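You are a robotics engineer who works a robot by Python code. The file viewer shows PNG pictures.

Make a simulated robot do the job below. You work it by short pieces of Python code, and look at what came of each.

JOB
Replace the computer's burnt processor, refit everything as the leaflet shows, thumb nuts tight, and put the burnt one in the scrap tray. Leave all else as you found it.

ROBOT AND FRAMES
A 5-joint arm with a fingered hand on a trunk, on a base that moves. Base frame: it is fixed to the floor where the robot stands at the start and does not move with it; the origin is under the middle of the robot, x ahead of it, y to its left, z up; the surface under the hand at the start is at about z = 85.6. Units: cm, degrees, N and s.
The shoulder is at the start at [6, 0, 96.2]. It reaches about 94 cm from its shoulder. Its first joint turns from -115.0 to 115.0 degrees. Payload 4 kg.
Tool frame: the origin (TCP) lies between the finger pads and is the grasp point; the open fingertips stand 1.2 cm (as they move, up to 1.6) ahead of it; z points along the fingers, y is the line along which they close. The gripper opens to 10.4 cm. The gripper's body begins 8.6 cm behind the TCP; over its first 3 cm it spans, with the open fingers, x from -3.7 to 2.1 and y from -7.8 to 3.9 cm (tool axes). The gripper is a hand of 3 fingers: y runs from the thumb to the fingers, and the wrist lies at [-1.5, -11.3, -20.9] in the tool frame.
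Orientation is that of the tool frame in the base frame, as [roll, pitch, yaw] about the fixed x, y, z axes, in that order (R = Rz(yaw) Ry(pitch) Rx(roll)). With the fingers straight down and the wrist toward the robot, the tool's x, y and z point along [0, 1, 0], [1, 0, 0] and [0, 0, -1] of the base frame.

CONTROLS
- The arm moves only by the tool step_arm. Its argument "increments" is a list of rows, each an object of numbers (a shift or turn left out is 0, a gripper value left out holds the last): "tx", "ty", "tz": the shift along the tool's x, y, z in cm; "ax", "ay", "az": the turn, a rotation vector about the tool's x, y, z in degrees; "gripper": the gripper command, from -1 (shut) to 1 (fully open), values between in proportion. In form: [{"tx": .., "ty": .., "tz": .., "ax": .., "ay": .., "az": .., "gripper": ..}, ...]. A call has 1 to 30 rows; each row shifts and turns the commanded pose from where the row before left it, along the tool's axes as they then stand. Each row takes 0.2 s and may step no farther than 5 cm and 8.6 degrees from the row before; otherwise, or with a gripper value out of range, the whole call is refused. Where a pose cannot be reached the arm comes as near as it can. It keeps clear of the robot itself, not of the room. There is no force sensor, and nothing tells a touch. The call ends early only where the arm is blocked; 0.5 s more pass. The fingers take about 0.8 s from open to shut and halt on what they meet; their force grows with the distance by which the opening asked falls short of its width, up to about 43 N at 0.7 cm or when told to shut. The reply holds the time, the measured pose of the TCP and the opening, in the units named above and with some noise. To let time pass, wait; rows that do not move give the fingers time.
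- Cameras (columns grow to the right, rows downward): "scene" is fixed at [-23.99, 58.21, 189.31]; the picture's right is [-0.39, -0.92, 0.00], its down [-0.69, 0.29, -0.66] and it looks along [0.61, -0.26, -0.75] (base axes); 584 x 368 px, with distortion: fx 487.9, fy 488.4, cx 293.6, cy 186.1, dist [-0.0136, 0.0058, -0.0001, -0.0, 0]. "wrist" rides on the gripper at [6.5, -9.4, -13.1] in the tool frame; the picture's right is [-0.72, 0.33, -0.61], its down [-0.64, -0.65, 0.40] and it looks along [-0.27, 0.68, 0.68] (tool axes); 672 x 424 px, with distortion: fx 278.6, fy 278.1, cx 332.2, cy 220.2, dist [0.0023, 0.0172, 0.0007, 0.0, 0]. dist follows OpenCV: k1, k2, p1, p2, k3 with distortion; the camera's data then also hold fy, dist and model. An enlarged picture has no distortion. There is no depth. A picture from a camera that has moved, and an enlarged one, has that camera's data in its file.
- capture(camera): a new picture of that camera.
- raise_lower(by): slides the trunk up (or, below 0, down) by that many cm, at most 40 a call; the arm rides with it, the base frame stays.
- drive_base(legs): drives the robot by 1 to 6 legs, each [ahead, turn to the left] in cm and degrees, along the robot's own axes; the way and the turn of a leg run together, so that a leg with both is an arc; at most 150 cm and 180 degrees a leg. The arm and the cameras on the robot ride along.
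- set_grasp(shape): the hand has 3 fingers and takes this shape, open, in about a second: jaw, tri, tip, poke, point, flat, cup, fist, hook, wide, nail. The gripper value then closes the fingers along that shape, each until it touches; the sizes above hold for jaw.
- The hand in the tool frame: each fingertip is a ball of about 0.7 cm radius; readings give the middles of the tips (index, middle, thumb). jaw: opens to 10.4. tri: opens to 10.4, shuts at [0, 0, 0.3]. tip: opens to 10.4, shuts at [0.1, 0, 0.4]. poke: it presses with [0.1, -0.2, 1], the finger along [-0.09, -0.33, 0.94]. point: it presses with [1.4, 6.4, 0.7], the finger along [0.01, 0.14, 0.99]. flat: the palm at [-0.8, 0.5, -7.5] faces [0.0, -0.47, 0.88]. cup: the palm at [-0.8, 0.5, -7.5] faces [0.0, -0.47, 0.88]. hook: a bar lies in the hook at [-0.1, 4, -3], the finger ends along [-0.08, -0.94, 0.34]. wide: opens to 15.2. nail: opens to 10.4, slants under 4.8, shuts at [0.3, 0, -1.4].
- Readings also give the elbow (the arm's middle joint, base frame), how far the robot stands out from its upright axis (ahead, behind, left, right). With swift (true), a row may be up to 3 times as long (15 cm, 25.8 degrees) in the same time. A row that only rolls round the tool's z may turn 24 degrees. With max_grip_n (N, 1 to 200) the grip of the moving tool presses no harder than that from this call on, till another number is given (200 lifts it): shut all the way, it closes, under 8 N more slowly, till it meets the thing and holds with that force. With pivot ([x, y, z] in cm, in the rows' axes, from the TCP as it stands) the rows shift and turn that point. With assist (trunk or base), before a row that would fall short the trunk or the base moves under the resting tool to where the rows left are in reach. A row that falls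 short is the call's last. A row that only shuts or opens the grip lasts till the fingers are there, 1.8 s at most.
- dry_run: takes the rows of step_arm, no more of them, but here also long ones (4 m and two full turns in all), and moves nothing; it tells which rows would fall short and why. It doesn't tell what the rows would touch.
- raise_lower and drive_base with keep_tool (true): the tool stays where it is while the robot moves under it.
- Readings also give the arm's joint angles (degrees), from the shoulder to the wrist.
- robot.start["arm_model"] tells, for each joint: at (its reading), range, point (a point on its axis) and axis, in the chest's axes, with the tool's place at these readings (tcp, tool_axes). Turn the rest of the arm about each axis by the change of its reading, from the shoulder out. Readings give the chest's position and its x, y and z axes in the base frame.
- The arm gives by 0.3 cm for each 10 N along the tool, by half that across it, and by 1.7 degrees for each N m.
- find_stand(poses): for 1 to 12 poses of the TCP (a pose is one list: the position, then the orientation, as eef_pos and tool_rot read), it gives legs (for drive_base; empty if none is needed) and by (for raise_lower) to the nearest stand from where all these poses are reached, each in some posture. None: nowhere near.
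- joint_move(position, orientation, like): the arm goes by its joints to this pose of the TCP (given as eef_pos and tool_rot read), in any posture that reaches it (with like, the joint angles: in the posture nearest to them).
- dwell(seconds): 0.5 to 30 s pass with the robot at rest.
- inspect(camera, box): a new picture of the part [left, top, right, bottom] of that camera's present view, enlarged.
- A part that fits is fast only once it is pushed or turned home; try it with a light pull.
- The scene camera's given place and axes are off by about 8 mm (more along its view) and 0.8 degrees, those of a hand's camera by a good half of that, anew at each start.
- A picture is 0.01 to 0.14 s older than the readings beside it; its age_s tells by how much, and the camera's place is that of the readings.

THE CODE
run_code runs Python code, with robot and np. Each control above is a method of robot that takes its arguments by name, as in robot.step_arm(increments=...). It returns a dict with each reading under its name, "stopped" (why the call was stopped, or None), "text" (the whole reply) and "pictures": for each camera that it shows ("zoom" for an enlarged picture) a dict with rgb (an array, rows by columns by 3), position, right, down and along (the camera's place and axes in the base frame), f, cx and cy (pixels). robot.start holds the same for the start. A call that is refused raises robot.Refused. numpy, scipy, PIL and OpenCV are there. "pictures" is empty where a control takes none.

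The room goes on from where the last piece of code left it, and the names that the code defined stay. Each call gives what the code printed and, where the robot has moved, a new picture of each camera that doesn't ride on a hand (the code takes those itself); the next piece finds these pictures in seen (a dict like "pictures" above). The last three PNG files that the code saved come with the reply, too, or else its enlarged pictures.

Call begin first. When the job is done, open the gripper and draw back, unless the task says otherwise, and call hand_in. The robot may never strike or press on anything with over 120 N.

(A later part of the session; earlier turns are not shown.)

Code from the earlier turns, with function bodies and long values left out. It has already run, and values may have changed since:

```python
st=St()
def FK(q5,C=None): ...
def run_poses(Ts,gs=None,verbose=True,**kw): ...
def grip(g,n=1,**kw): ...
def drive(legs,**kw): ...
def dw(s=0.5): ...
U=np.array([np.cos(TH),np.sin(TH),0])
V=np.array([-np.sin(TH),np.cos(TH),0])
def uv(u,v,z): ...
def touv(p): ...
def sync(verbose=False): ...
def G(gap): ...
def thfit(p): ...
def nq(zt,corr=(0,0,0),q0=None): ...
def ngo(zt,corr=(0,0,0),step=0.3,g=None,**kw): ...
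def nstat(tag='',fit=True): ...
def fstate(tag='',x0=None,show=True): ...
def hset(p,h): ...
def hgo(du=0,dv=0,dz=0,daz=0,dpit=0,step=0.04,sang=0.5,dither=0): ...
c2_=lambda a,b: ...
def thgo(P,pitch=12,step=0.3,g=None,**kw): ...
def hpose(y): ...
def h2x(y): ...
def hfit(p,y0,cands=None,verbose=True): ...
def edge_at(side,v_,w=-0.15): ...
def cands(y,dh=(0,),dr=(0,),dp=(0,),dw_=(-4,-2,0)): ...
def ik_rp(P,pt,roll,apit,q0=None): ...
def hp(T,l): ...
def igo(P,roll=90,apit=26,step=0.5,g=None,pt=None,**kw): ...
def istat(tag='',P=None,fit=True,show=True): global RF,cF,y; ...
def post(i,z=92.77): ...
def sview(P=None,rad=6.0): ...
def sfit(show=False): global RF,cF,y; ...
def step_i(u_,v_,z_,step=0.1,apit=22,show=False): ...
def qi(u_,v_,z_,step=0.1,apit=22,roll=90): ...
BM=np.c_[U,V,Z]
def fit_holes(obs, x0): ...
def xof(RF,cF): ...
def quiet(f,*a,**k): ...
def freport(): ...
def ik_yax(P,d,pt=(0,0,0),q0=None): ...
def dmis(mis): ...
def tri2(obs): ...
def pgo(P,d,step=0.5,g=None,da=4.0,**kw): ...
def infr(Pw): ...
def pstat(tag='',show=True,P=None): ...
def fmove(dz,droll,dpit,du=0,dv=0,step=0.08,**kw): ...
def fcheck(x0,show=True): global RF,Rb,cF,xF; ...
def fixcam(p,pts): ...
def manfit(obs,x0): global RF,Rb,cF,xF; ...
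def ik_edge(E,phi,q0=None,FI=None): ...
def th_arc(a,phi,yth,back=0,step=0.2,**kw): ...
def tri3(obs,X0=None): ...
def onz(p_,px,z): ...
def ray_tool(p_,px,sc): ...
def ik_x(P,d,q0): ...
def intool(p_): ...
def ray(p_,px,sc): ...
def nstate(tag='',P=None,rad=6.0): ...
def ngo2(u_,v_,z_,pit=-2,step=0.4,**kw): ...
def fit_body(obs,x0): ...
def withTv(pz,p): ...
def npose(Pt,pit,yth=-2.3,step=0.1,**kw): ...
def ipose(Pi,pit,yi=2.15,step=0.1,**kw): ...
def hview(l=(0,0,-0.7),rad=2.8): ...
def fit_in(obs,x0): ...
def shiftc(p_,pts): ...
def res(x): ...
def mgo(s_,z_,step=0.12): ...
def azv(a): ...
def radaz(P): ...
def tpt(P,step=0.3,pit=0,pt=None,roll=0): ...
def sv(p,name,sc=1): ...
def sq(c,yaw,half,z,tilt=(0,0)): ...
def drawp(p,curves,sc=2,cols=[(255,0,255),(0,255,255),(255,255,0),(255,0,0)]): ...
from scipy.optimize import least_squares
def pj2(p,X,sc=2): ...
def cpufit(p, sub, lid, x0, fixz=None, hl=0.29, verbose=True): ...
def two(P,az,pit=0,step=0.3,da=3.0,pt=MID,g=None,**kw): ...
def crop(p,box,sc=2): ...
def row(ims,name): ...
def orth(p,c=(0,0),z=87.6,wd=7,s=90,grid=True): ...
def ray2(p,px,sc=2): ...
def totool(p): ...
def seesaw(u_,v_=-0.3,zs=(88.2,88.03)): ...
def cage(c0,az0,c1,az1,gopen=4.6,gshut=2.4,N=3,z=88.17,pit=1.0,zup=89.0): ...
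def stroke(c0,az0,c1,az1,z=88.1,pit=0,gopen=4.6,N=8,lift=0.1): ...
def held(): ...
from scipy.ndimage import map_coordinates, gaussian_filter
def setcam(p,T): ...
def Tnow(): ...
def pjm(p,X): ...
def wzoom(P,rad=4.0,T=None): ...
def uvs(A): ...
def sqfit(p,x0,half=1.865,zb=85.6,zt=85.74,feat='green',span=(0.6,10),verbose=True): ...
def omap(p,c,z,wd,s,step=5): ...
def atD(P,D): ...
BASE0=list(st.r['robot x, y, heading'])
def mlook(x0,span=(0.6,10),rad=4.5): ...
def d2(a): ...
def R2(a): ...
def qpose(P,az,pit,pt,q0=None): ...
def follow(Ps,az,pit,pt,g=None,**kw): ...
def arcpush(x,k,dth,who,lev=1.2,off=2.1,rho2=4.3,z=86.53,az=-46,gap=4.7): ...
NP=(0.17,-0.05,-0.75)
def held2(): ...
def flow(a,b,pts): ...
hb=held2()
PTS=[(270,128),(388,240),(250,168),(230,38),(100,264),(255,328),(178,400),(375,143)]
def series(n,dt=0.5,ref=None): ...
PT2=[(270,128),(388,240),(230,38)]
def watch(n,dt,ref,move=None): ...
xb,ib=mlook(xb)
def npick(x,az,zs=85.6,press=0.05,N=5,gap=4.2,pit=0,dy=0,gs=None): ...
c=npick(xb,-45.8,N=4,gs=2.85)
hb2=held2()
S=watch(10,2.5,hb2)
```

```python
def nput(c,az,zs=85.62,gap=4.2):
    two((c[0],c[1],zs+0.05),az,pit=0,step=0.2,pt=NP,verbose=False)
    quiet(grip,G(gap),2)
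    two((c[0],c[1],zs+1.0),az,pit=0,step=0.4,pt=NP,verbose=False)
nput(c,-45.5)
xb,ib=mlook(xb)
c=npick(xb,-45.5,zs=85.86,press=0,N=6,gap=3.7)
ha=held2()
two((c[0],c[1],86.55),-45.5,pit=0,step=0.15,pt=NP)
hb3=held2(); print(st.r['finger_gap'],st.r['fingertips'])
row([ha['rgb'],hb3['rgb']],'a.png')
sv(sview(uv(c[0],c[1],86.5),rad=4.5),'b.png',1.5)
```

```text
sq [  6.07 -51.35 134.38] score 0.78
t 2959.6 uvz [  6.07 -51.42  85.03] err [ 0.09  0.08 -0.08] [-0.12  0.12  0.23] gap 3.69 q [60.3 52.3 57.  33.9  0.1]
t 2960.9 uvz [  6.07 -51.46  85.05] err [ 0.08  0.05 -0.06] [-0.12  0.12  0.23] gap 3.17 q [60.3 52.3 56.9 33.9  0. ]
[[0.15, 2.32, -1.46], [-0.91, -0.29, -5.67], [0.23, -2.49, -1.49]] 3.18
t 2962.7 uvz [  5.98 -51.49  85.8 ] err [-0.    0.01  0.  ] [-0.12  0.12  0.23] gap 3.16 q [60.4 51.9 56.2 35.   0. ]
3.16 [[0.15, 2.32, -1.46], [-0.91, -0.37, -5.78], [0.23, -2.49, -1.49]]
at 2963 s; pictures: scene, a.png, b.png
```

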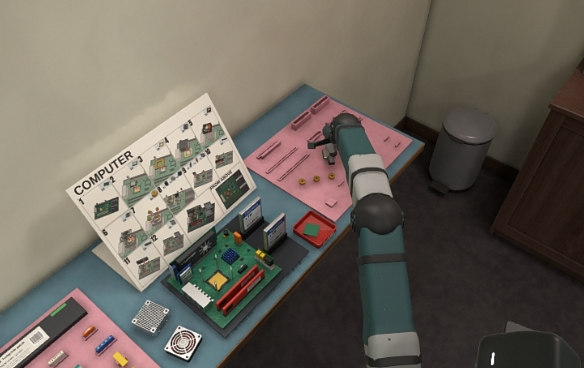

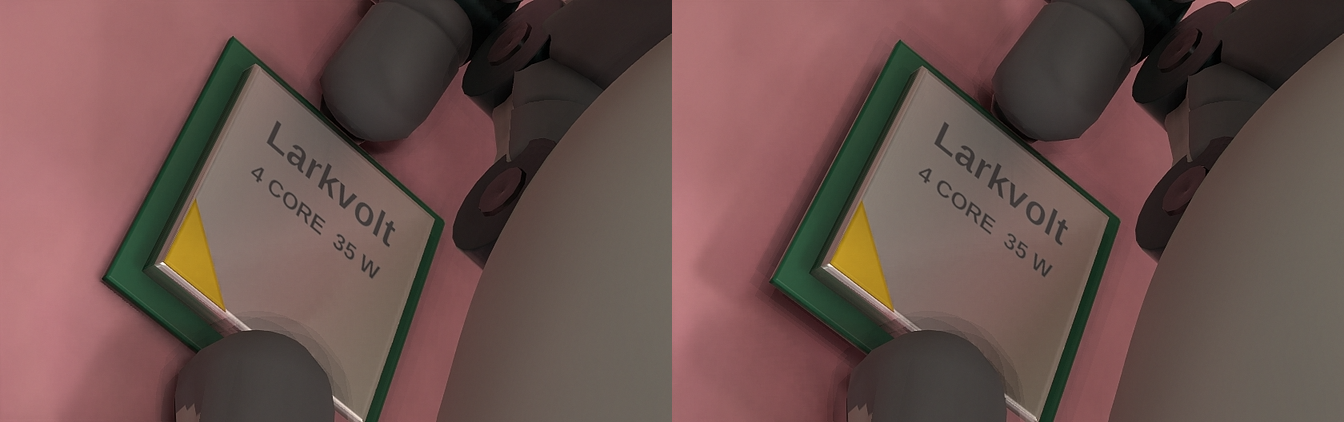

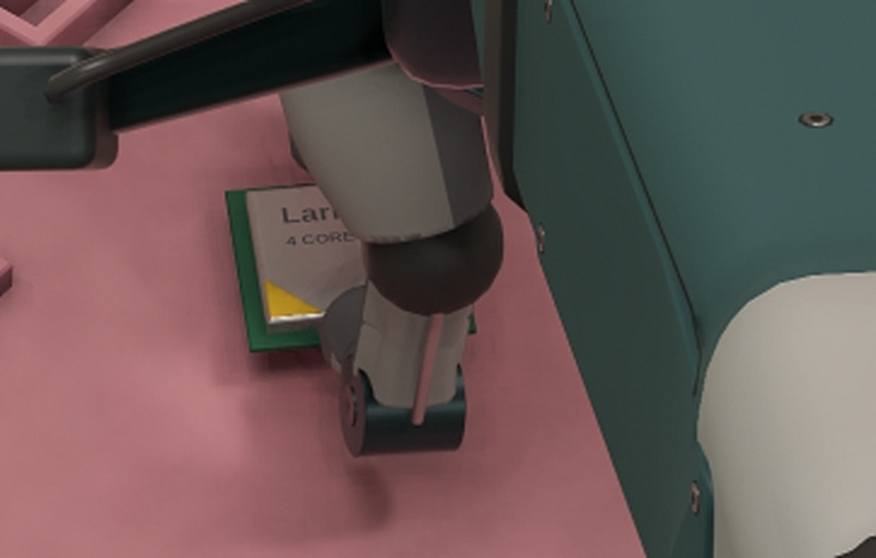

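```python
S=watch(6,2.5,hb3)
nput(c,-45.5,zs=85.78)
xb,ib=mlook(xb)
c=npick(xb,-45.5,zs=86.0,press=0,N=6,gap=3.7)
ha=held2()
two((c[0],c[1],86.65),-45.5,pit=0,step=0.15,pt=NP)
hb4=held2(); print(st.r['finger_gap'],st.r['fingertips'])
row([ha['rgb'],hb4['rgb']],'a.png')
```

```text
2965 g3.16 [0, 0, 0, 0, 0, 0]
2968 g3.15 [-1, 4, 2, 1, -3, 4]
2970 g3.15 [-1, 4, 2, 1, -3, 4]
2973 g3.18 [-1, 1, 0, 0, -2, 1]
2975 g3.18 [-1, 0, 0, 0, -2, 1]
2978 g3.18 [-1, 0, 0, 0, -2, 1]
sq [  6.1  -51.44 134.06] score 0.78
t 2983.3 uvz [  5.92 -51.39  85.19] err [-0.09  0.2  -0.06] [-0.03  0.18  0.23] gap 3.67 q [60.3 52.2 56.7 34.2  0. ]
t 2984.8 uvz [  5.91 -51.35  85.32] err [-0.11  0.24  0.07] [-0.1   0.11  0.23] gap 2.45 q [60.3 52.1 56.7 34.2  0. ]
[[0.25, 1.97, -1.35], [-0.81, -0.3, -5.63], [0.28, -2.08, -1.47]] 2.41
t 2986.8 uvz [  5.92 -51.62  85.91] err [-0.1  -0.03  0.01] [-0.1   0.24  0.13] gap 1.66 q [60.4 52.1 55.8 35.3 -0.1]
1.66 [[0.27, 1.22, -1.49], [-0.93, -0.33, -5.87], [0.18, -1.69, -1.55]]
at 2987 s; pictures: scene, a.png
```

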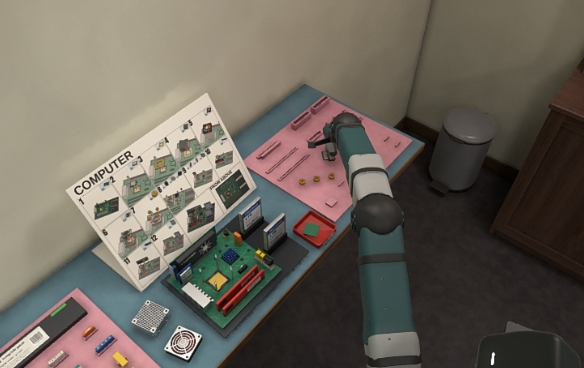

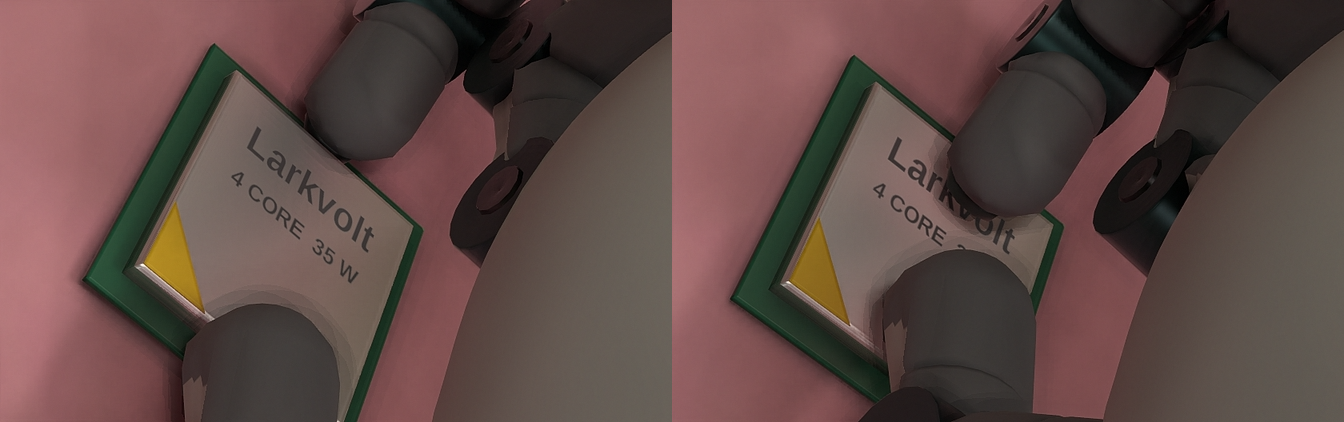

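```python
two((c[0],c[1],87.0),-45.5,pit=0,step=0.4,pt=NP,g=G(4.2),verbose=False); quiet(dw,0.5)
xb,ib=mlook(xb)
c=npick(xb,-45.5,zs=85.62,press=0,N=5,gap=4.1)
two((c[0],c[1],86.2),-45.5,pit=0,step=0.2,pt=NP)
hb5=held2()
def shuttle(i):
    Ps=[(5.9,-51.4,86.9),(5.2,-53.3,86.9),(4.5,-55.2,86.9),(4.5,-55.2,86.1),(5.2,-53.3,86.1),(5.9,-51.4,86.1),(6.4,-50.0,86.1),(6.4,-50.0,87.0),(5.9,-51.4,86.2)]
    azs=[-45.5+(radaz(P[:2])-radaz((5.9,-51.4))) for P in Ps]
    run_poses(follow(Ps,azs,0,NP))
S=watch(14,0,hb5,move=shuttle)
row([hb5['rgb'],S[-1]['rgb']],'a.png')
```

```text
sq [  6.15 -51.6  135.91] score 0.77
t 2990.2 uvz [  6.07 -51.83  84.98] err [ 0.01 -0.08  0.11] [-0.07  0.21  0.13] gap 4.18 q [60.5 53.1 55.5 34.6 -0.1]
t 2991.5 uvz [  6.  -51.9  85. ] err [-0.07 -0.15  0.13] [0.   0.14 0.13] gap 3.14 q [60.5 52.9 55.9 34.4 -0.1]
[[0.18, 2.16, -1.29], [-0.88, -0.29, -5.58], [0.21, -2.49, -1.41]] 3.13
t 2993.2 uvz [  5.94 -51.88  85.6 ] err [-0.12 -0.13  0.15] [-0.01  0.29  0.13] gap 3.08 q [60.5 52.4 55.8 34.9 -0.2]
2996 g3.07 [-11, 4, 0, -4, -19, 6]
2998 g1.11 [-185, 147, -78, -86, -130, 289]
at 2998 s; pictures: scene, a.png
```

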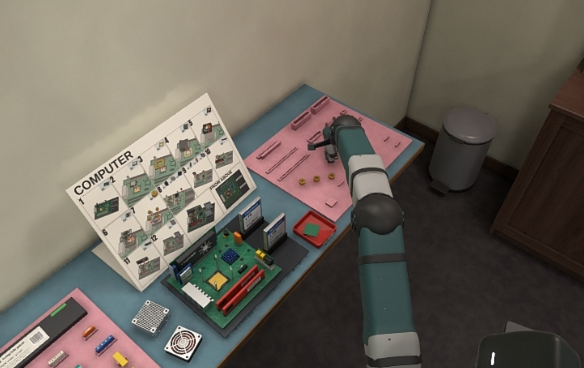

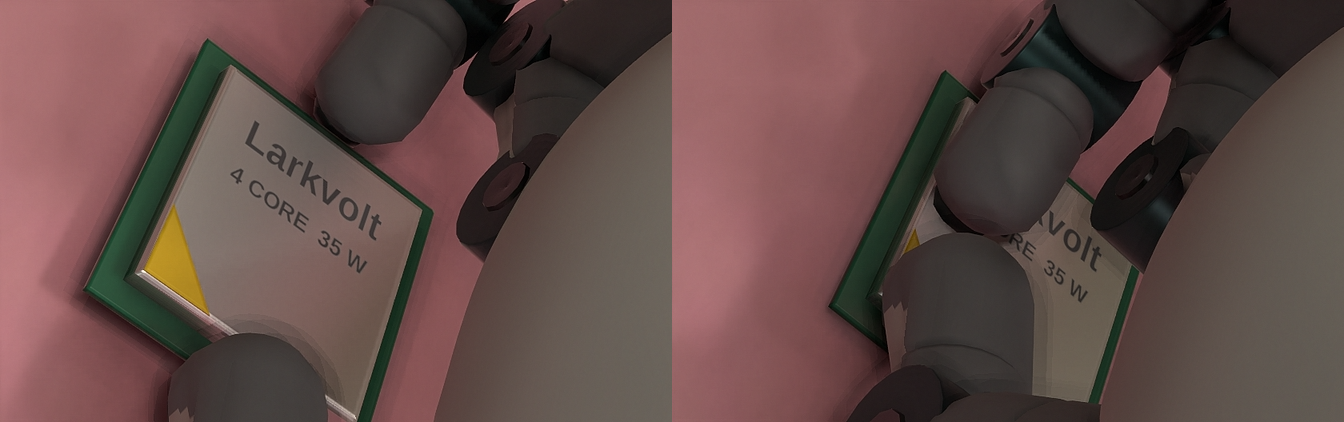

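```python
two((5.9,-51.4,88.5),-45.5,pit=0,step=0.6,pt=NP,g=G(4.2),verbose=False); quiet(dw,0.5); sync()
xb,ib=mlook((6,-51.8,136),span=(1.0,15))
pr=wzoom(uv(11,-46,86),4.5)
sv(ib,'a.png',1.2); sv(pr,'b.png',2)
```

```text
sq [  5.55 -52.26 134.  ] score 0.75
at 3000 s; pictures: scene, a.png, b.png
```

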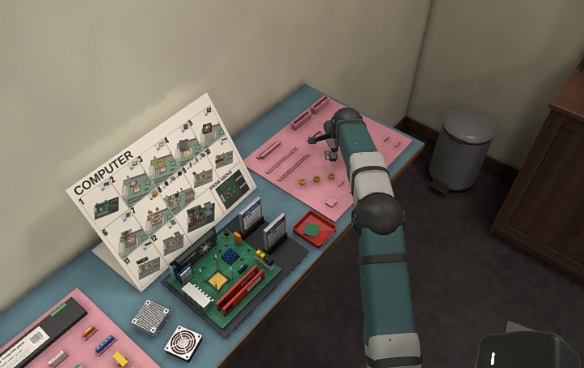

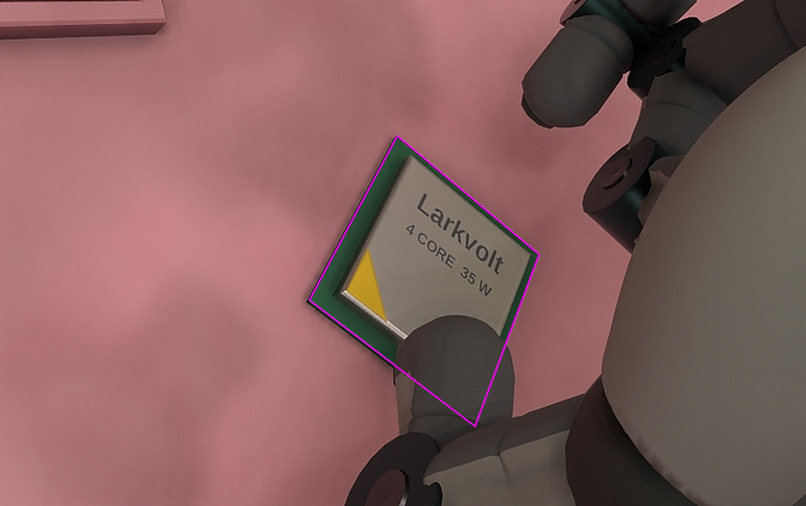

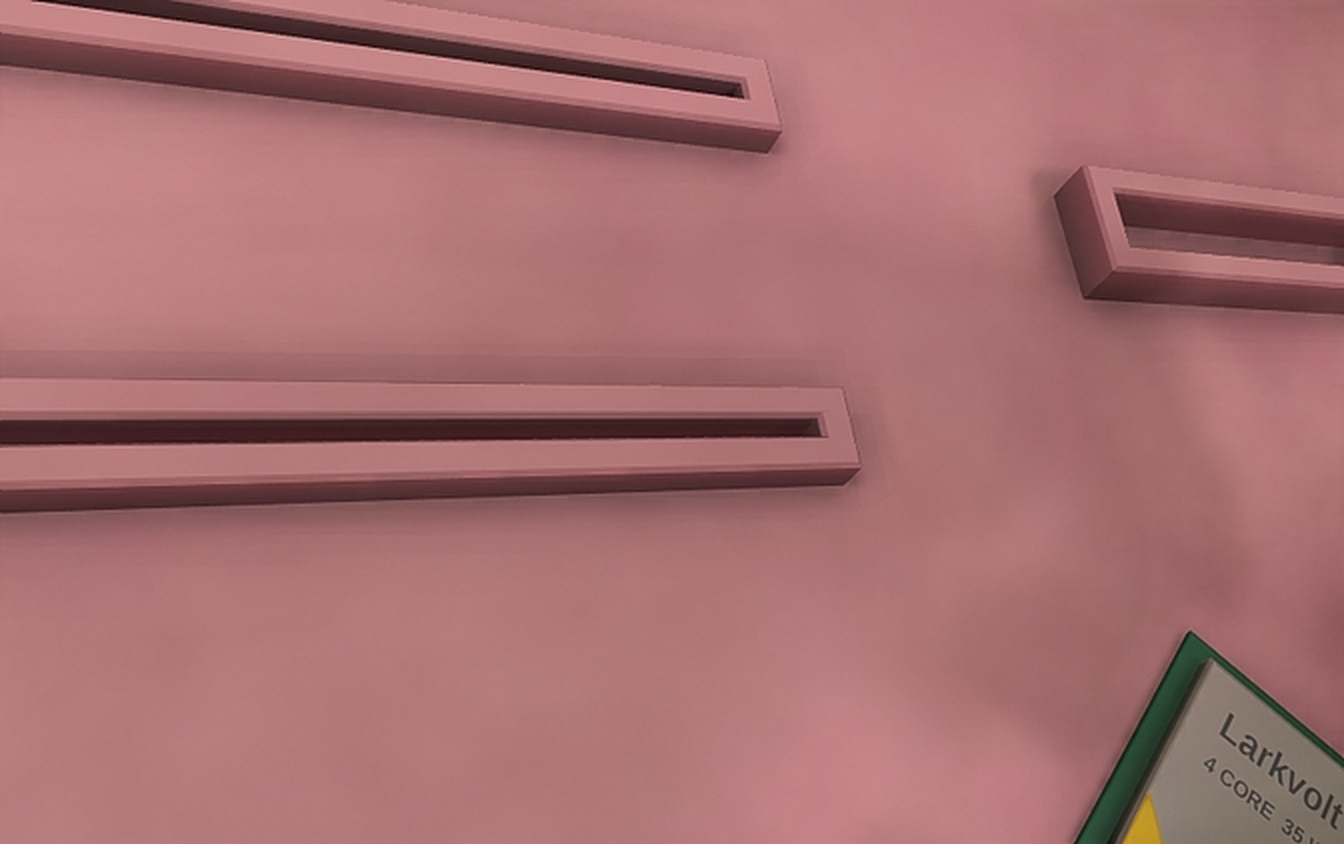

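```python
def onz2(p,px,z,sc=2):
    o,d=ray2(p,px,sc); return touv(o+d*(z-o[2])/d[2])
B_=onz2(pr,(845,485),85.6); print('bottom corner',B_, onz2(pr,(0,512),85.6))
for z in (86.0,86.1,86.2,86.3): print(z,onz2(pr,(861,466),z),onz2(pr,(843,388),z),onz2(pr,(0,489),z),onz2(pr,(0,377),z))
```

```text
bottom corner [ 10.42 -48.07  85.6 ] [ 10.36 -40.52  85.6 ]
86.0 [ 10.48 -48.1   86.  ] [ 11.48 -48.1   86.  ] [ 10.39 -40.51  86.  ] [ 11.42 -40.55  86.  ]
86.1 [ 10.44 -48.05  86.1 ] [ 11.42 -48.04  86.1 ] [ 10.35 -40.51  86.1 ] [ 11.37 -40.54  86.1 ]
86.2 [ 10.39 -47.99  86.2 ] [ 11.37 -47.99  86.2 ] [ 10.31 -40.5   86.2 ] [ 11.32 -40.54  86.2 ]
86.3 [ 10.35 -47.94  86.3 ] [ 11.32 -47.94  86.3 ] [ 10.26 -40.5   86.3 ] [ 11.27 -40.53  86.3 ]
at 3000 s; pictures: none, as the robot has not moved
```

```python
Tf=FK(qpose((6,-51.4,85.66),-45.5,0,NP))
def inhand(h,dz=0,verbose=False):
    x=sqfit(setcam(h,Tf),(6,-51.4,134.5),zb=85.6+dz,zt=85.74+dz,span=(0.4,6),verbose=verbose)
    l=np.linalg.inv(Tf)@np.append(uv(x[0],x[1],85.67+dz),1)
    return np.round([l[0],l[1],x[2]-134.5],2)
for nm in ('hb','hb2','hb3','hb5'): print(nm,inhand(globals()[nm]))
```

```text
hb [ 0.17 -0.09 -1.4 ]
hb2 [ 0.18 -0.05  0.1 ]
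hb3 [ 0.1  -0.08  0.23]
hb5 [ 0.27 -0.2   2.34]
at 3000 s; pictures: none, as the robot has not moved
```

```python
def tool_corr(l,want=(0.13,-0.06)):
    # shift (u,v) that brings the part from tool position l to want
    d=st.Tc[:3,:3]@np.array([l[0]-want[0],l[1]-want[1],0]); return np.array([d@U,d@V])
az=-46.2; c=xb[:2].copy()
two((c[0],c[1],86.6),az,pit=0,step=0.8,pt=NP,g=G(4.1),verbose=False); sync()
two((c[0],c[1],85.8),az,pit=0,step=0.25,pt=NP,verbose=False)
for it in range(3):
    l=inhand(held2(),dz=-0.1); print(l)
    e=tool_corr(l)
    if abs(l[0]-0.13)<0.06 and abs(l[1]+0.06)<0.12: break
    c+=e; two((c[0],c[1],85.8),az,pit=0,step=0.1,pt=NP,verbose=False)
two((c[0],c[1],85.58),az,pit=0,step=0.12,pt=NP)
grip(-1,1,max_grip_n=5); dw(0.5)
two((c[0],c[1],86.5),az,pit=0,step=0.2,pt=NP)
h=held2(); l=inhand(h); print(l,st.r['finger_gap'])
sv(h,'a.png')
```

```text
[0.19 0.04 0.07]
[ 0.18 -0.06  0.33]
t 3002.9 uvz [  5.64 -52.44  84.89] err [0.06 0.01 0.06] [-0.18  0.04  0.13] gap 4.15 q [61.1 53.2 55.4 34.3  0. ]
t 3004.2 uvz [  5.63 -52.4   84.85] err [0.05 0.04 0.02] [-0.18  0.04  0.23] gap 3.23 q [61.1 53.2 55.4 34.4  0. ]
t 3006.2 uvz [  5.6  -52.52  85.78] err [ 0.01 -0.07  0.03] [-0.11  0.11  0.23] gap 3.13 q [61.1 52.8 54.9 35.3  0. ]
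[ 0.17 -0.12  1.13] 3.13
at 3006 s; pictures: scene, a.png
```

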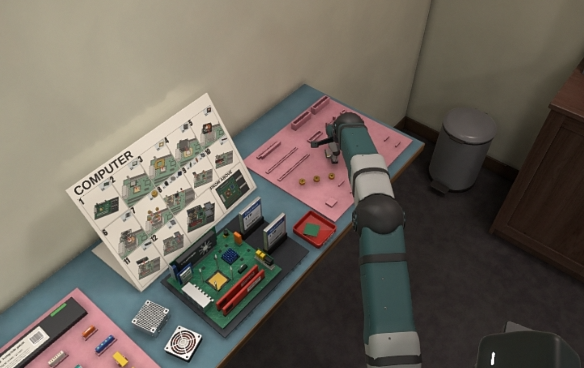

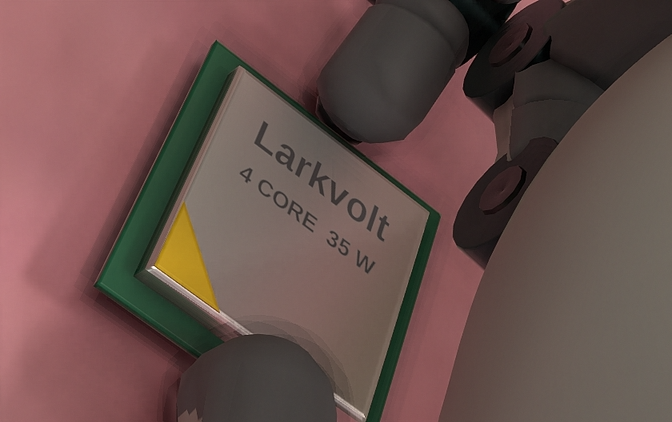

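```python
PED=np.array([10.93,-47.0]); azp=radaz(tuple(PED)); print(azp)
two((PED[0],PED[1],86.5),azp,pit=0,step=0.45,pt=NP)
h1=held2(); print(inhand(h1),st.r['finger_gap'])
two((PED[0],PED[1],86.15),azp,pit=0,step=0.1,pt=NP)
h2=held2(); print(inhand(h2),st.r['finger_gap'])
row([h1['rgb'],h2['rgb']],'a.png')
sv(sview(uv(PED[0],PED[1],86.5),rad=4.5),'b.png',1.5)
```

```text
-40.20938845628076
t 3009.9 uvz [ 10.87 -47.1   85.68] err [ 0.01  0.06 -0.07] [ 0.13  0.02 -0.06] gap 3.13 q [55.4 53.8 53.  36.4 -0.2]
[ 0.17 -0.11  1.22] 3.13
t 3010.9 uvz [ 10.97 -47.17  85.44] err [ 0.11 -0.    0.04] [ 0.08 -0.06 -0.06] gap 3.18 q [55.4 53.8 53.4 35.8 -0.1]
[ 0.16 -0.06 -0.19] 3.18
at 3011 s; pictures: scene, a.png, b.png
```

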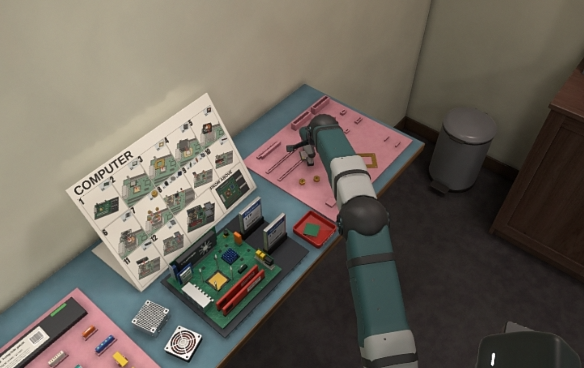

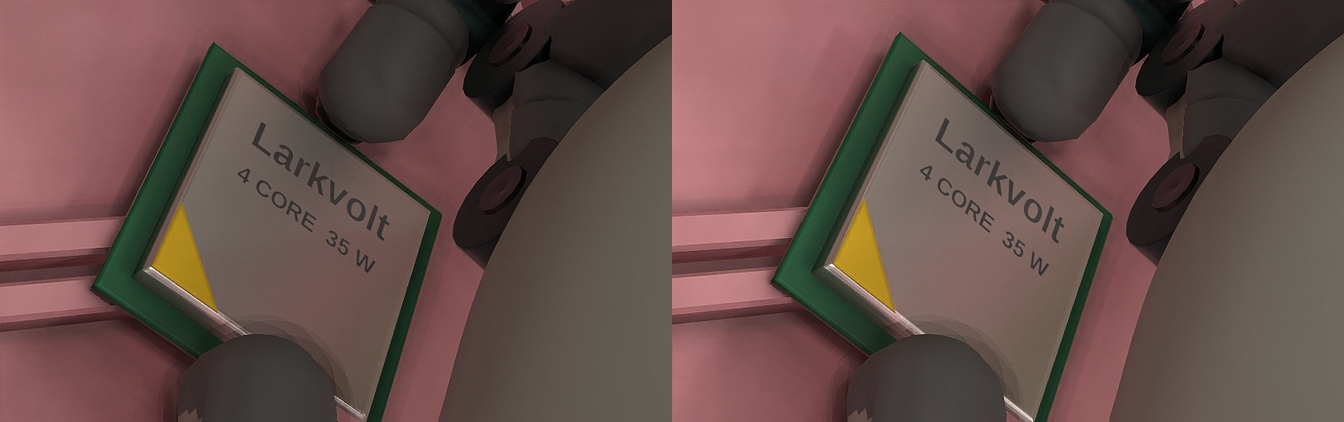

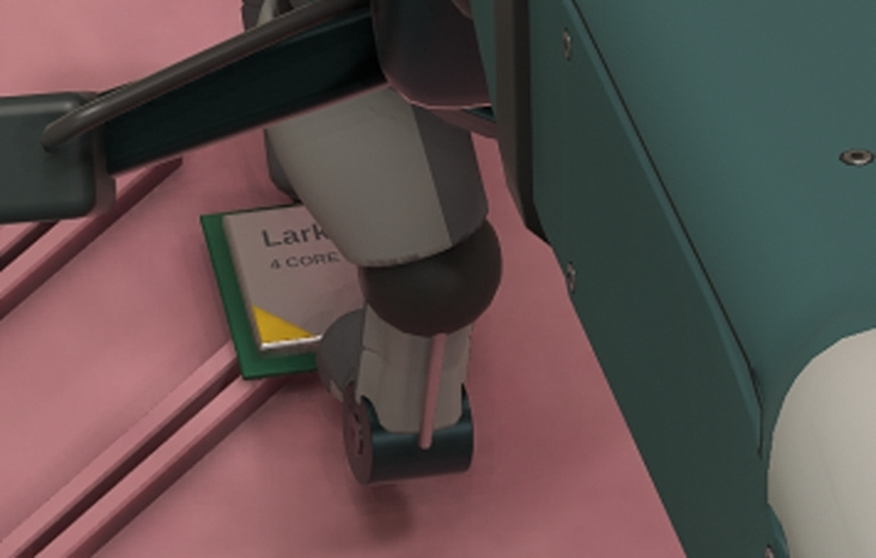

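```python
grip(G(4.0),2)
ho=held2(); print(inhand(ho))
two((PED[0],PED[1],85.95),azp,pit=0,step=0.1,pt=NP)
grip(-1,1,max_grip_n=8); dw(0.5)
ha=held2(); print(st.r['finger_gap'],st.r['fingertips'])
two((PED[0],PED[1],86.4),azp,pit=0,step=0.1,pt=NP)
hv=held2(); print(st.r['finger_gap'],st.r['fingertips'],inhand(hv))
row([ha['rgb'],hv['rgb']],'a.png')
S=watch(6,2.5,hv)
```

```text
t 3012.2 uvz [ 10.89 -47.15  85.31] err [ 0.03  0.02 -0.09] [ 0.14  0.01 -0.06] gap 4.13 q [55.4 53.9 53.4 35.8 -0.1]
[0.05 0.01 0.19]
t 3013.1 uvz [ 10.74 -47.13  85.23] err [-0.12  0.04  0.03] [ 0.13  0.02 -0.06] gap 4.13 q [55.4 53.9 53.7 35.5 -0.1]
t 3014.0 uvz [ 10.75 -47.14  85.25] err [-0.11  0.02  0.05] [ 0.07 -0.06 -0.06] gap 3.36 q [55.4 53.9 53.6 35.5 -0.1]
3.19 [[0.25, 2.2, -1.42], [-0.93, -0.45, -5.47], [0.2, -2.37, -1.44]]
t 3015.7 uvz [ 10.69 -47.09  85.52] err [-0.17  0.07 -0.13] [ 0.13  0.02 -0.06] gap 2.86 q [55.4 53.6 53.6 35.9 -0.1]
2.86 [[0.26, 2.08, -1.27], [-0.93, -0.45, -5.47], [0.2, -2.37, -1.44]] [ 0.1  -0.1  -0.98]
3018 g2.79 [-1, 6, -3, 8, 0, 4]
3021 g2.79 [-1, 6, -3, 8, 0, 4]
3023 g2.79 [-1, 7, -3, 8, 0, 5]
3026 g2.79 [-1, 6, -3, 8, 0, 4]
3028 g2.79 [-1, 7, -3, 8, 0, 4]
3031 g2.79 [-1, 7, -3, 8, 0, 4]
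at 3031 s; pictures: scene, a.png
```

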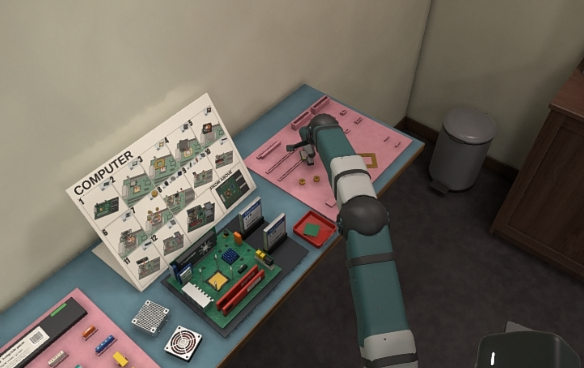

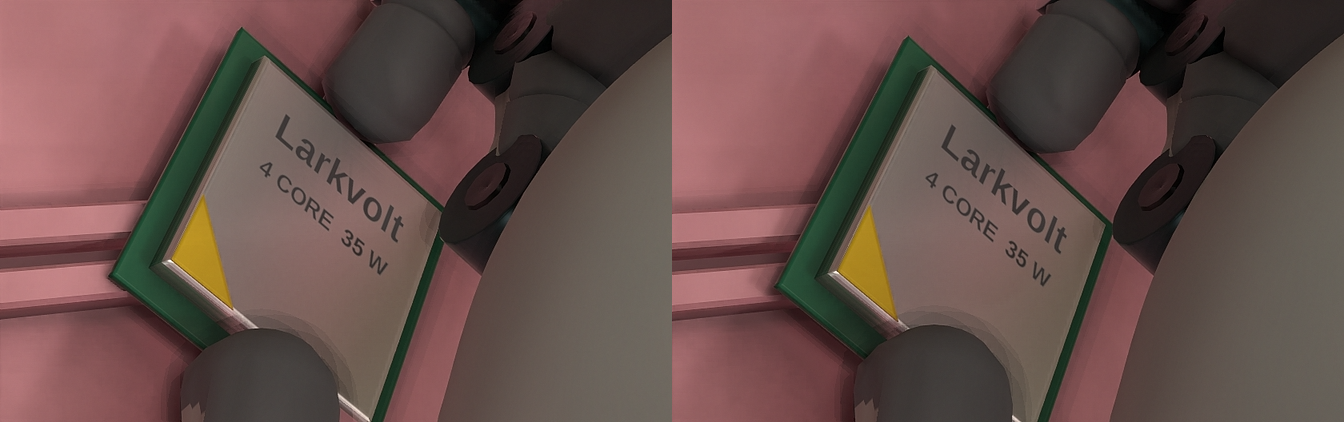

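```python
hv=held2()
a0=radaz((10.93,-47)); a1=radaz((10.93,-43))
def shuttle(i):
    Ps=[(10.93,-47,87.1),(10.93,-45,87.1),(10.93,-43,87.1),(10.93,-43,86.45),(10.93,-45,86.45),(10.93,-47,86.45),(10.93,-47,87.1),(10.93,-47,86.45)]
    azs=[a0+(a1-a0)*(P[1]+47)/4 for P in Ps]
    run_poses(follow(Ps,azs,0,NP))
S=watch(10,0,hv,move=shuttle)
row([hv['rgb'],S[-1]['rgb']],'a.png')
```

```text
3033 g2.79 [0, 0, 0, 0, 0, 0]
3035 g2.50 [-6, 2, -7, 3, -5, 1]
3037 g2.50 [-6, 2, -7, 3, -5, 2]
3039 g2.48 [-6, 3, -5, 1, -1, 10]
3041 g2.48 [-6, 2, -5, 0, -8, 3]
3043 g2.53 [-2, 2, -1, 1, -3, 3]
3045 g2.53 [-2, 2, -1, 1, -3, 3]
3047 g2.53 [-3, 2, -1, 0, -4, 3]
3049 g2.53 [-3, 2, -1, 0, 3, 9]
3051 g2.53 [-3, 2, -1, 0, -4, 3]
at 3051 s; pictures: scene, a.png
```

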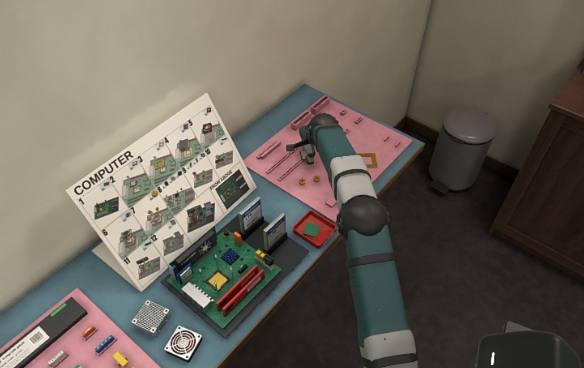

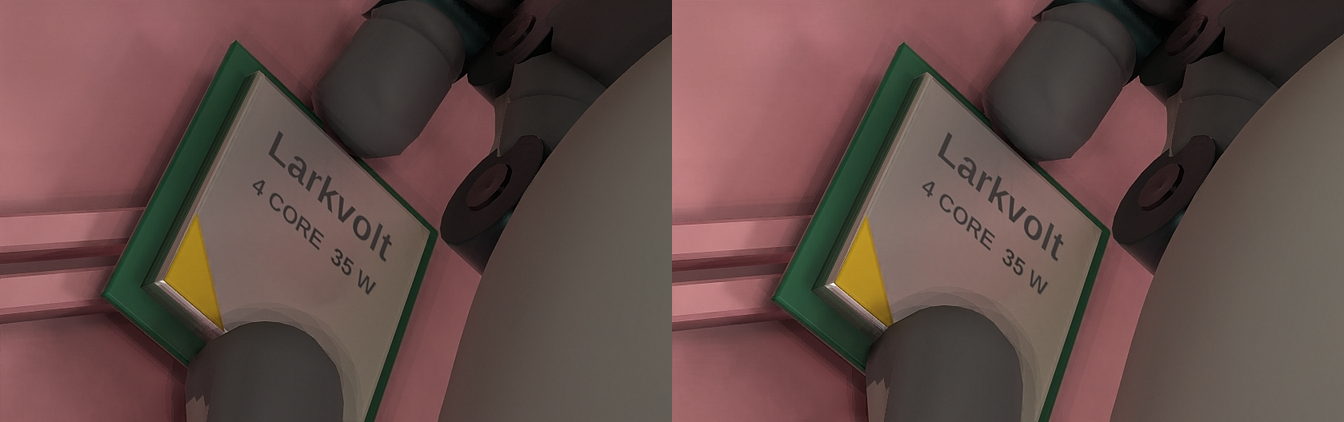

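```python
two((12.2,-50.2,87.1),radaz((12.2,-50.2)),pit=0,step=0.7,pt=NP)
drive([[-7.9,0]])
sync()
print(st.r['robot x, y, heading'],BASE0)
h=held2(); print(flow(hv,h,PT2),st.r['finger_gap'],inhand(h))
print(radaz((0,0)),hp(st.Tc,NP))
sv(h,'a.png')
```

```text
t 3052.2 uvz [ 12.11 -50.23  86.31] err [-0.02  0.13 -0.04] [-0.15  0.    0.12] gap 2.53 q [56.5 62.4 35.9 44.6 -0.3]
None [-15.74, 19.82, 42.2] chest uv [-61.6   -2.72  96.27] shoulder uv [-55.81  -1.17  96.27] head 42.004672594876794
[-15.74, 19.82, 42.2] [-15.4, 20.24, 42.3]
[[-2.8, 1.2], [-0.5, -0.6], [-3.8, 2.3]] 2.53 [ 0.08 -0.26  0.34]
-0.3385390966448663 [  4.33 -52.2   87.06]
at 3053 s; pictures: scene, a.png
```

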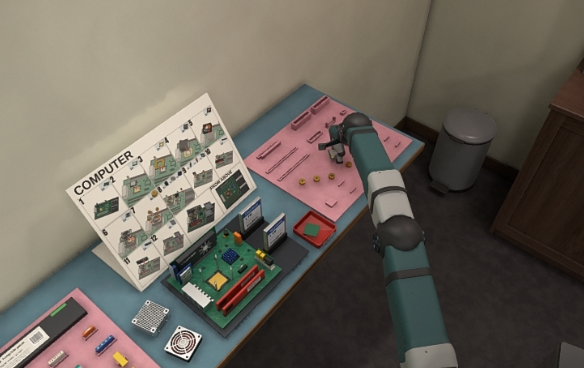

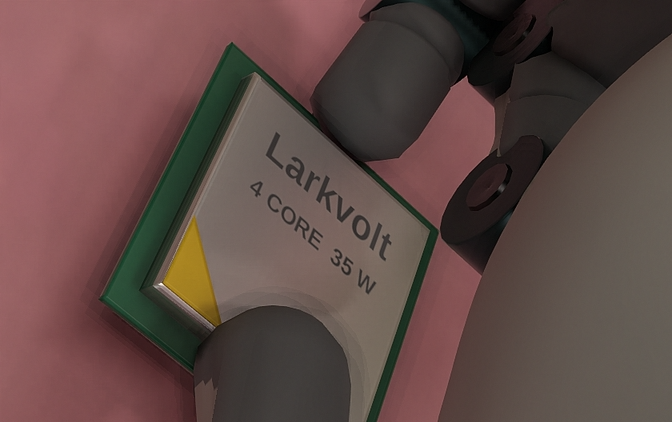

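```python
SH=np.array([-55.81,-1.17])
def npath(Ps,step,pit=0,pt=NP,psi=0):
    cur=hp(st.Tc,pt); pts=[]
    for P in Ps:
        P=np.array(P,float); n=max(1,int(np.ceil(np.linalg.norm(P-cur)/step)))
        pts+=[cur+(P-cur)*(i+1)/n for i in range(n)]; cur=P
    q=st.q; Ts=[]
    for P in pts:
        q=ik_rp(uv(*P),np.array(pt),0,37+pit,q0=q); Ts.append(FK(q))
    return run_poses(Ts)
npath([(3.5,-48,91),(1,-36,99),(0,-28,101)],1.6)
print(st.r['finger_gap'])
if st.r['finger_gap']>2.2:
    npath([(0,-8,101),(0,0,97.5),(0,0,95)],1.6)
sync()
h=held2(); print(flow(hv,h,PT2),st.r['finger_gap'],inhand(h))
p1=nstate('over')
sv(h,'a.png'); sv(p1,'b.png',1.5)
```

```text
t 3058.2 uvz [ -0.18 -28.08 100.21] err [-0.15  0.09 -0.04] [ 0.08 -0.04 -0.25] gap 2.54 q [42.3 20.  85.2 37.7  0.1]
2.54
t 3062.8 uvz [ 0.18 -0.27 94.25] err [ 0.13 -0.1  -0.  ] [-0.11 -0.16 -0.16] gap 2.54 q [ 15.5  13.  105.1  24.8   0. ]
[[-119.5, -7.6], [0.3, -2.4], [-224.3, -108.5]] 2.54 [ 0.11 -0.21 -1.35]
over tcp [ 0.02 -0.25 94.2 ] err [-0.05 -0.09  0.01] idx [1.92, -0.1, 95.58] th [-2.14, -0.07, 95.68] | loc [[0.17, 1.91, -1.38], [-0.93, -0.45, -5.47], [0.16, -2.15, -1.49]] gap 2.54 nlm 10
at 3063 s; pictures: scene, a.png, b.png
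```

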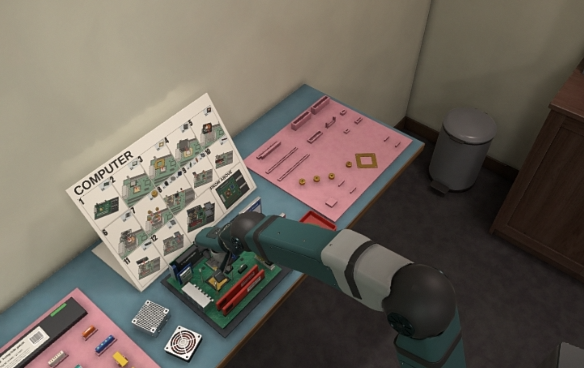

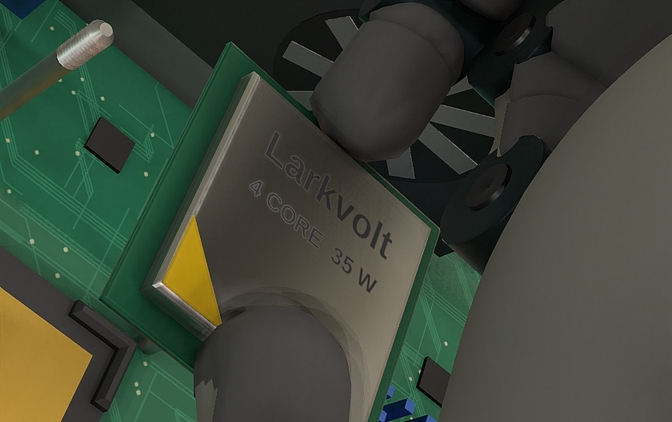

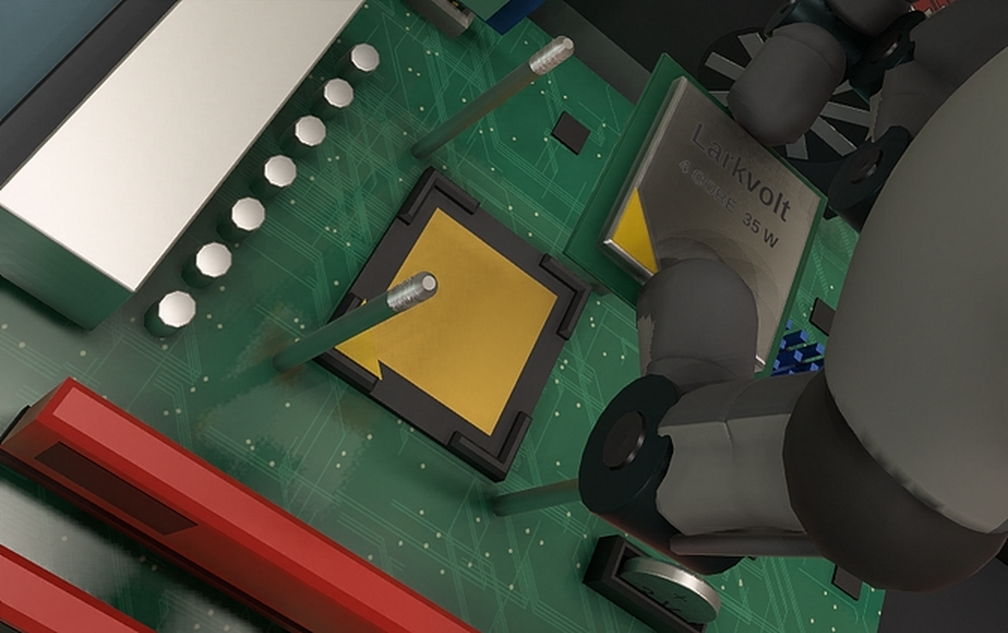

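```python
hz=robot.inspect(camera='wrist',box=[280,222,420,340])['pictures']['zoom']
print(hz['rgb'].shape,hz['f'])
sv(hz,'a.png',2.5)
```

```text
(422, 672, 3) 997.4
at 3063 s; pictures: a.png
```

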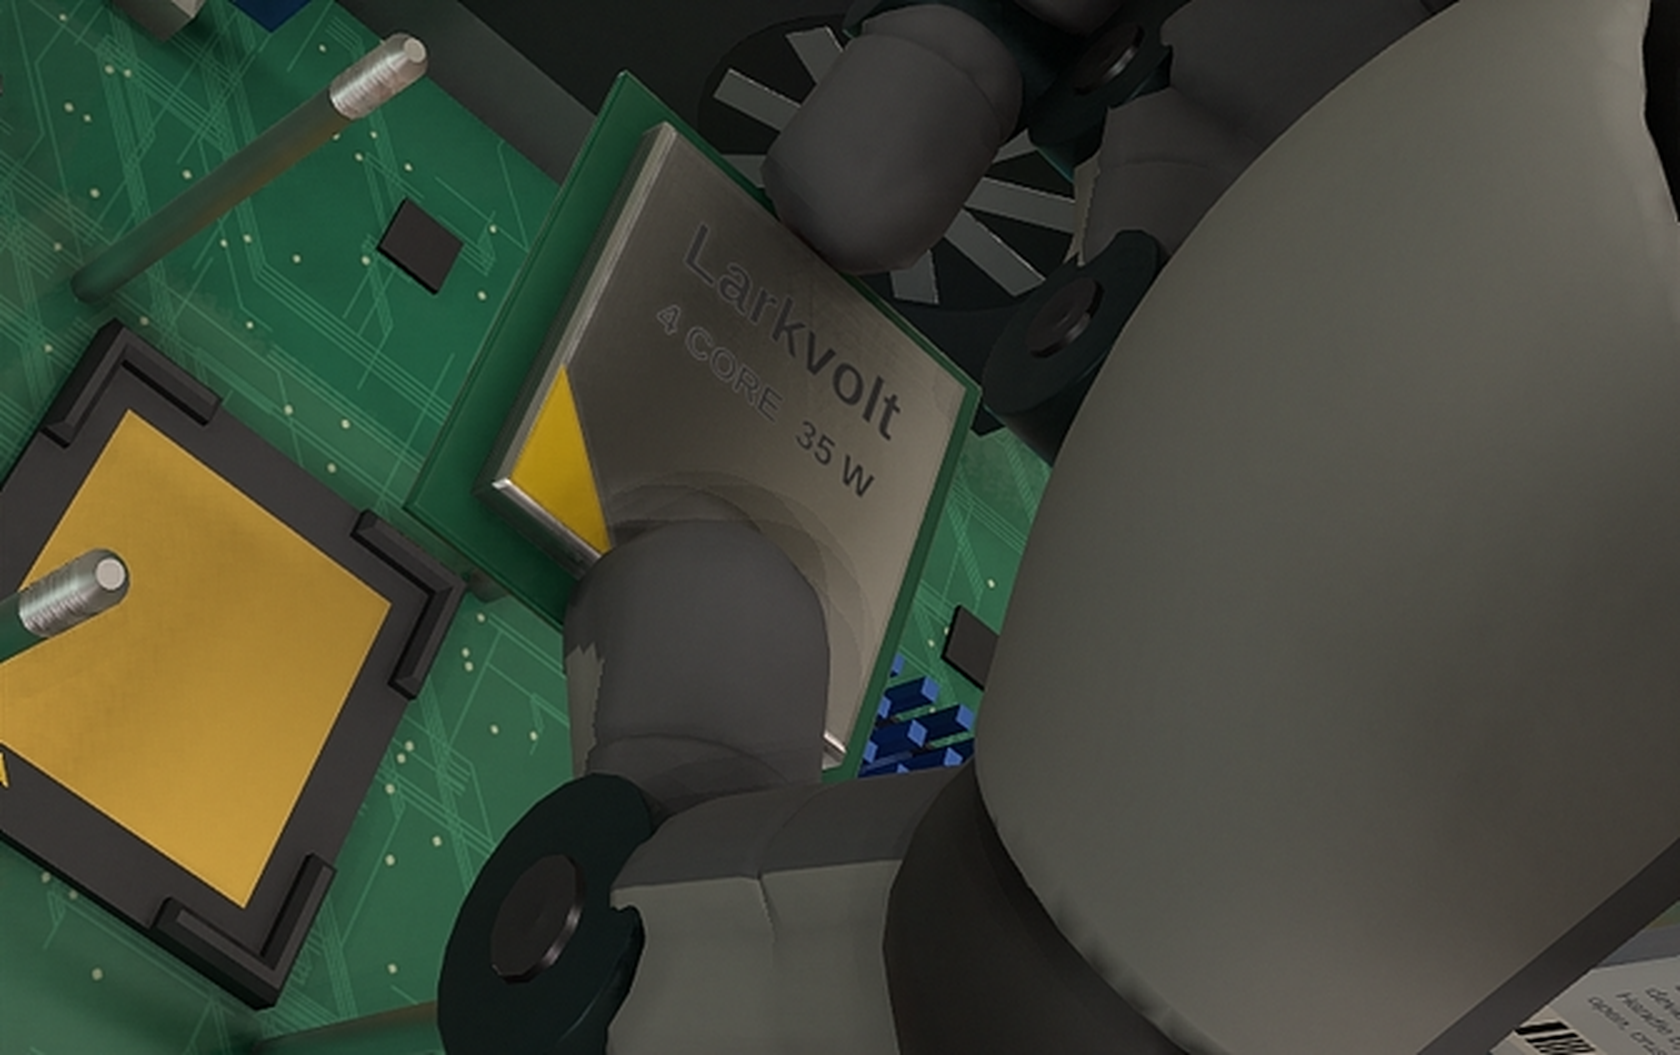

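```python
from scipy.spatial.transform import Rotation as Rot
pT=setcam(hz,np.eye(4))
obs=[((1,1),'s',(626,71)),((1,-1),'s',(408,507)),((-1,1),'s',(982,390)),
     ((1,-1),'b',(476,493)),((1,1),'b',(647,133)),((-1,-1),'b',(838,767)),
     ((1,-1),'t',(505,485)),((-1,-1),'t',(847,750)),((-1,1),'t',(968,388)),((1,1),'t',(668,123))]
def resid(x):
    R=Rot.from_rotvec(np.radians(x[3:6])).as_matrix(); r=[]
    for (a,b_),k,px in obs:
        hh,z={'s':(1.865,0),'b':(x[6],0),'t':(x[7],-x[8])}[k]
        X=x[:3]+R@np.array([a*hh,b_*hh,z]); r+=list((pjm(pT,X)[0]+0.5)*2.5-0.5-px)
    return np.array(r+[(x[6]-1.475)*100,(x[7]-1.44)*60,(x[8]-0.29)*60])
s=least_squares(resid,[0.15,-0.2,-0.9,0,0,0,1.475,1.44,0.29]); print(np.round(s.x,3),np.round(s.fun,1))
print(np.sqrt(np.diag(np.linalg.inv(s.jac.T@s.jac)))*2)
```

```text
[ 0.22 -0.45 -1.15  0.02  1.7  -1.01  1.53  1.49  0.25] [-1.8 -2.2  4.7 -0.8  7.2 -3.4  0.4 -0.  -3.8  0.9 -9.9  0.8  0.8 -3.3  4.7  3.9 -1.8 -1.  -0.7  4.9  5.1  3.2 -2.7]
[0.03 0.04 0.05 0.27 0.27 0.14 0.01 0.01 0.01]
at 3063 s; pictures: none, as the robot has not moved
```

```python
def sqfit6(h,x0=(0.15,-0.1,-0.78,0,0,0),half=1.865,th=0.14,verbose=True):
    p=setcam(h,np.eye(4)); im=p['rgb'].astype(float); s=im.sum(2)+30
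    F=gaussian_filter((im[...,1]-im[...,0])/s,0.8); t=np.linspace(-0.95,0.95,40)*half
    x=np.array(x0,float)
    def pts(x,k,o):
        R=Rot.from_rotvec(np.radians(x[3:6])).as_matrix(); n=d2(90*k); e=np.array([-n[1],n[0]])
        z=th if (p['position'][:2]-x[:2])@n>half else 0
        Q=np.c_[n*(half+o)+t[:,None]*e,np.full(len(t),z)]
        return pjm(p,x[:3]+Q@R.T)
    for w in (0.3,0.15,0.1):
        E=[]; os_=np.linspace(-w,w,31)
        for k in range(4):
            P=np.array([pts(x,k,o) for o in os_]); Vv=map_coordinates(F,[P[...,1],P[...,0]],order=1,mode='constant',cval=0)
            for j in range(len(t)):
                v_=Vv[:,j]; hi=v_[:12].max(); lo=v_[-4:].mean()
                if hi>0.08 and lo<-0.08:
                    m=0.5*(hi+lo); idx=np.where((v_[:-1]>m)&(v_[1:]<=m))[0]
                    if len(idx):
                        i=idx[-1]; f=(v_[i]-m)/(v_[i]-v_[i+1]); E.append((k,P[i,j]*(1-f)+P[i+1,j]*f))
        def res(x):
            L={k:pts(x,k,0)[[0,-1]] for k in range(4)}; r=[]
            for k,px in E:
                a,b_=L[k]; d=(b_-a)/np.linalg.norm(b_-a); r.append((px-a)[0]*d[1]-(px-a)[1]*d[0])
            return np.array(r+[x[3]/6,x[4]/6])
        so=least_squares(res,x,loss='soft_l1'); x=so.x
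    if verbose: print(np.round(x,2),[sum(1 for e in E if e[0]==k) for k in range(4)],'rms',np.round(np.std(so.fun),2))
    return x
for nm,h_ in (('hb',hb),('hb3',hb3),('ho',ho),('hv',hv),('S-1',S[-1]),('S-2',S[-2])):
    print(nm,end=' '); sqfit6(h_)
```

```text
hb [ 0.14  0.02 -0.77  2.1  -1.41  2.76] [40, 10, 33, 15] rms 0.16
hb3 [ 0.04  0.05 -0.68  0.28 -2.88  0.73] [40, 28, 33, 14] rms 0.14
ho [ 0.09 -0.04 -0.88  0.15  0.04  0.19] [40, 33, 27, 16] rms 0.14
hv [ 0.07 -0.23 -0.83 -1.23  4.22 -0.16] [40, 31, 30, 13] rms 0.16
S-1 [ 0.08 -0.24 -0.83 -0.93  3.31 -0.65] [40, 30, 30, 14] rms 0.17
S-2 [ 0.08 -0.25 -0.83 -0.91  3.4  -0.6 ] [40, 31, 30, 14] rms 0.18
at 3063 s; pictures: none, as the robot has not moved
```

```python
CP=(0.08,-0.245,-0.69)
def cstate(tag,pt=None):
    pt=CP if pt is None else pt
    p=quiet(nstate,tag); Tv=p['Tv']; y_=BM.T@Tv[:3,1]
    print(tag,'vis',np.round(hp(Tv,pt),2),'cmd',np.round(hp(st.Tc,pt),2),'az %.1f'%np.degrees(np.arctan2(y_[1],y_[0])),'gap',st.r['finger_gap'],'nlm',p['nlm'])
    return p,hp(Tv,pt)
two((0.35,0,93),-0.5,pit=3,step=0.6,pt=CP)
two((0.35,0,90),-0.5,pit=3,step=0.5,pt=CP)
p1,P=cstate('mid')
two((0.35,0,88.0),-0.5,pit=3,step=0.3,pt=CP)
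p2,P=cstate('low')
sv(p2,'a.png',2)
```

```text
t 3064.1 uvz [ 0.65 -0.09 92.31] err [ 0.02 -0.01 -0.01] [ 0.04  0.1  -0.07] gap 2.54 q [ 15.3  14.  108.1  18.    0.2]
t 3065.7 uvz [ 0.57 -0.15 89.28] err [-0.06 -0.07 -0.04] [ 0.05  0.1  -0.07] gap 2.54 q [ 15.4  16.3 110.3  13.4   0.2]
mid vis [ 0.24 -0.04 89.94] cmd [ 0.35  0.   90.  ] az -0.5 gap 2.54 nlm 7
t 3067.4 uvz [ 0.58 -0.06 87.41] err [-0.05  0.03  0.09] [ 0.15  0.1  -0.07] gap 2.54 q [ 15.3  18.2 111.3  10.5   0.3]
low vis [ 0.37  0.05 87.99] cmd [ 0.35  0.   88.  ] az -0.5 gap 2.54 nlm 7
at 3067 s; pictures: scene, a.png
```

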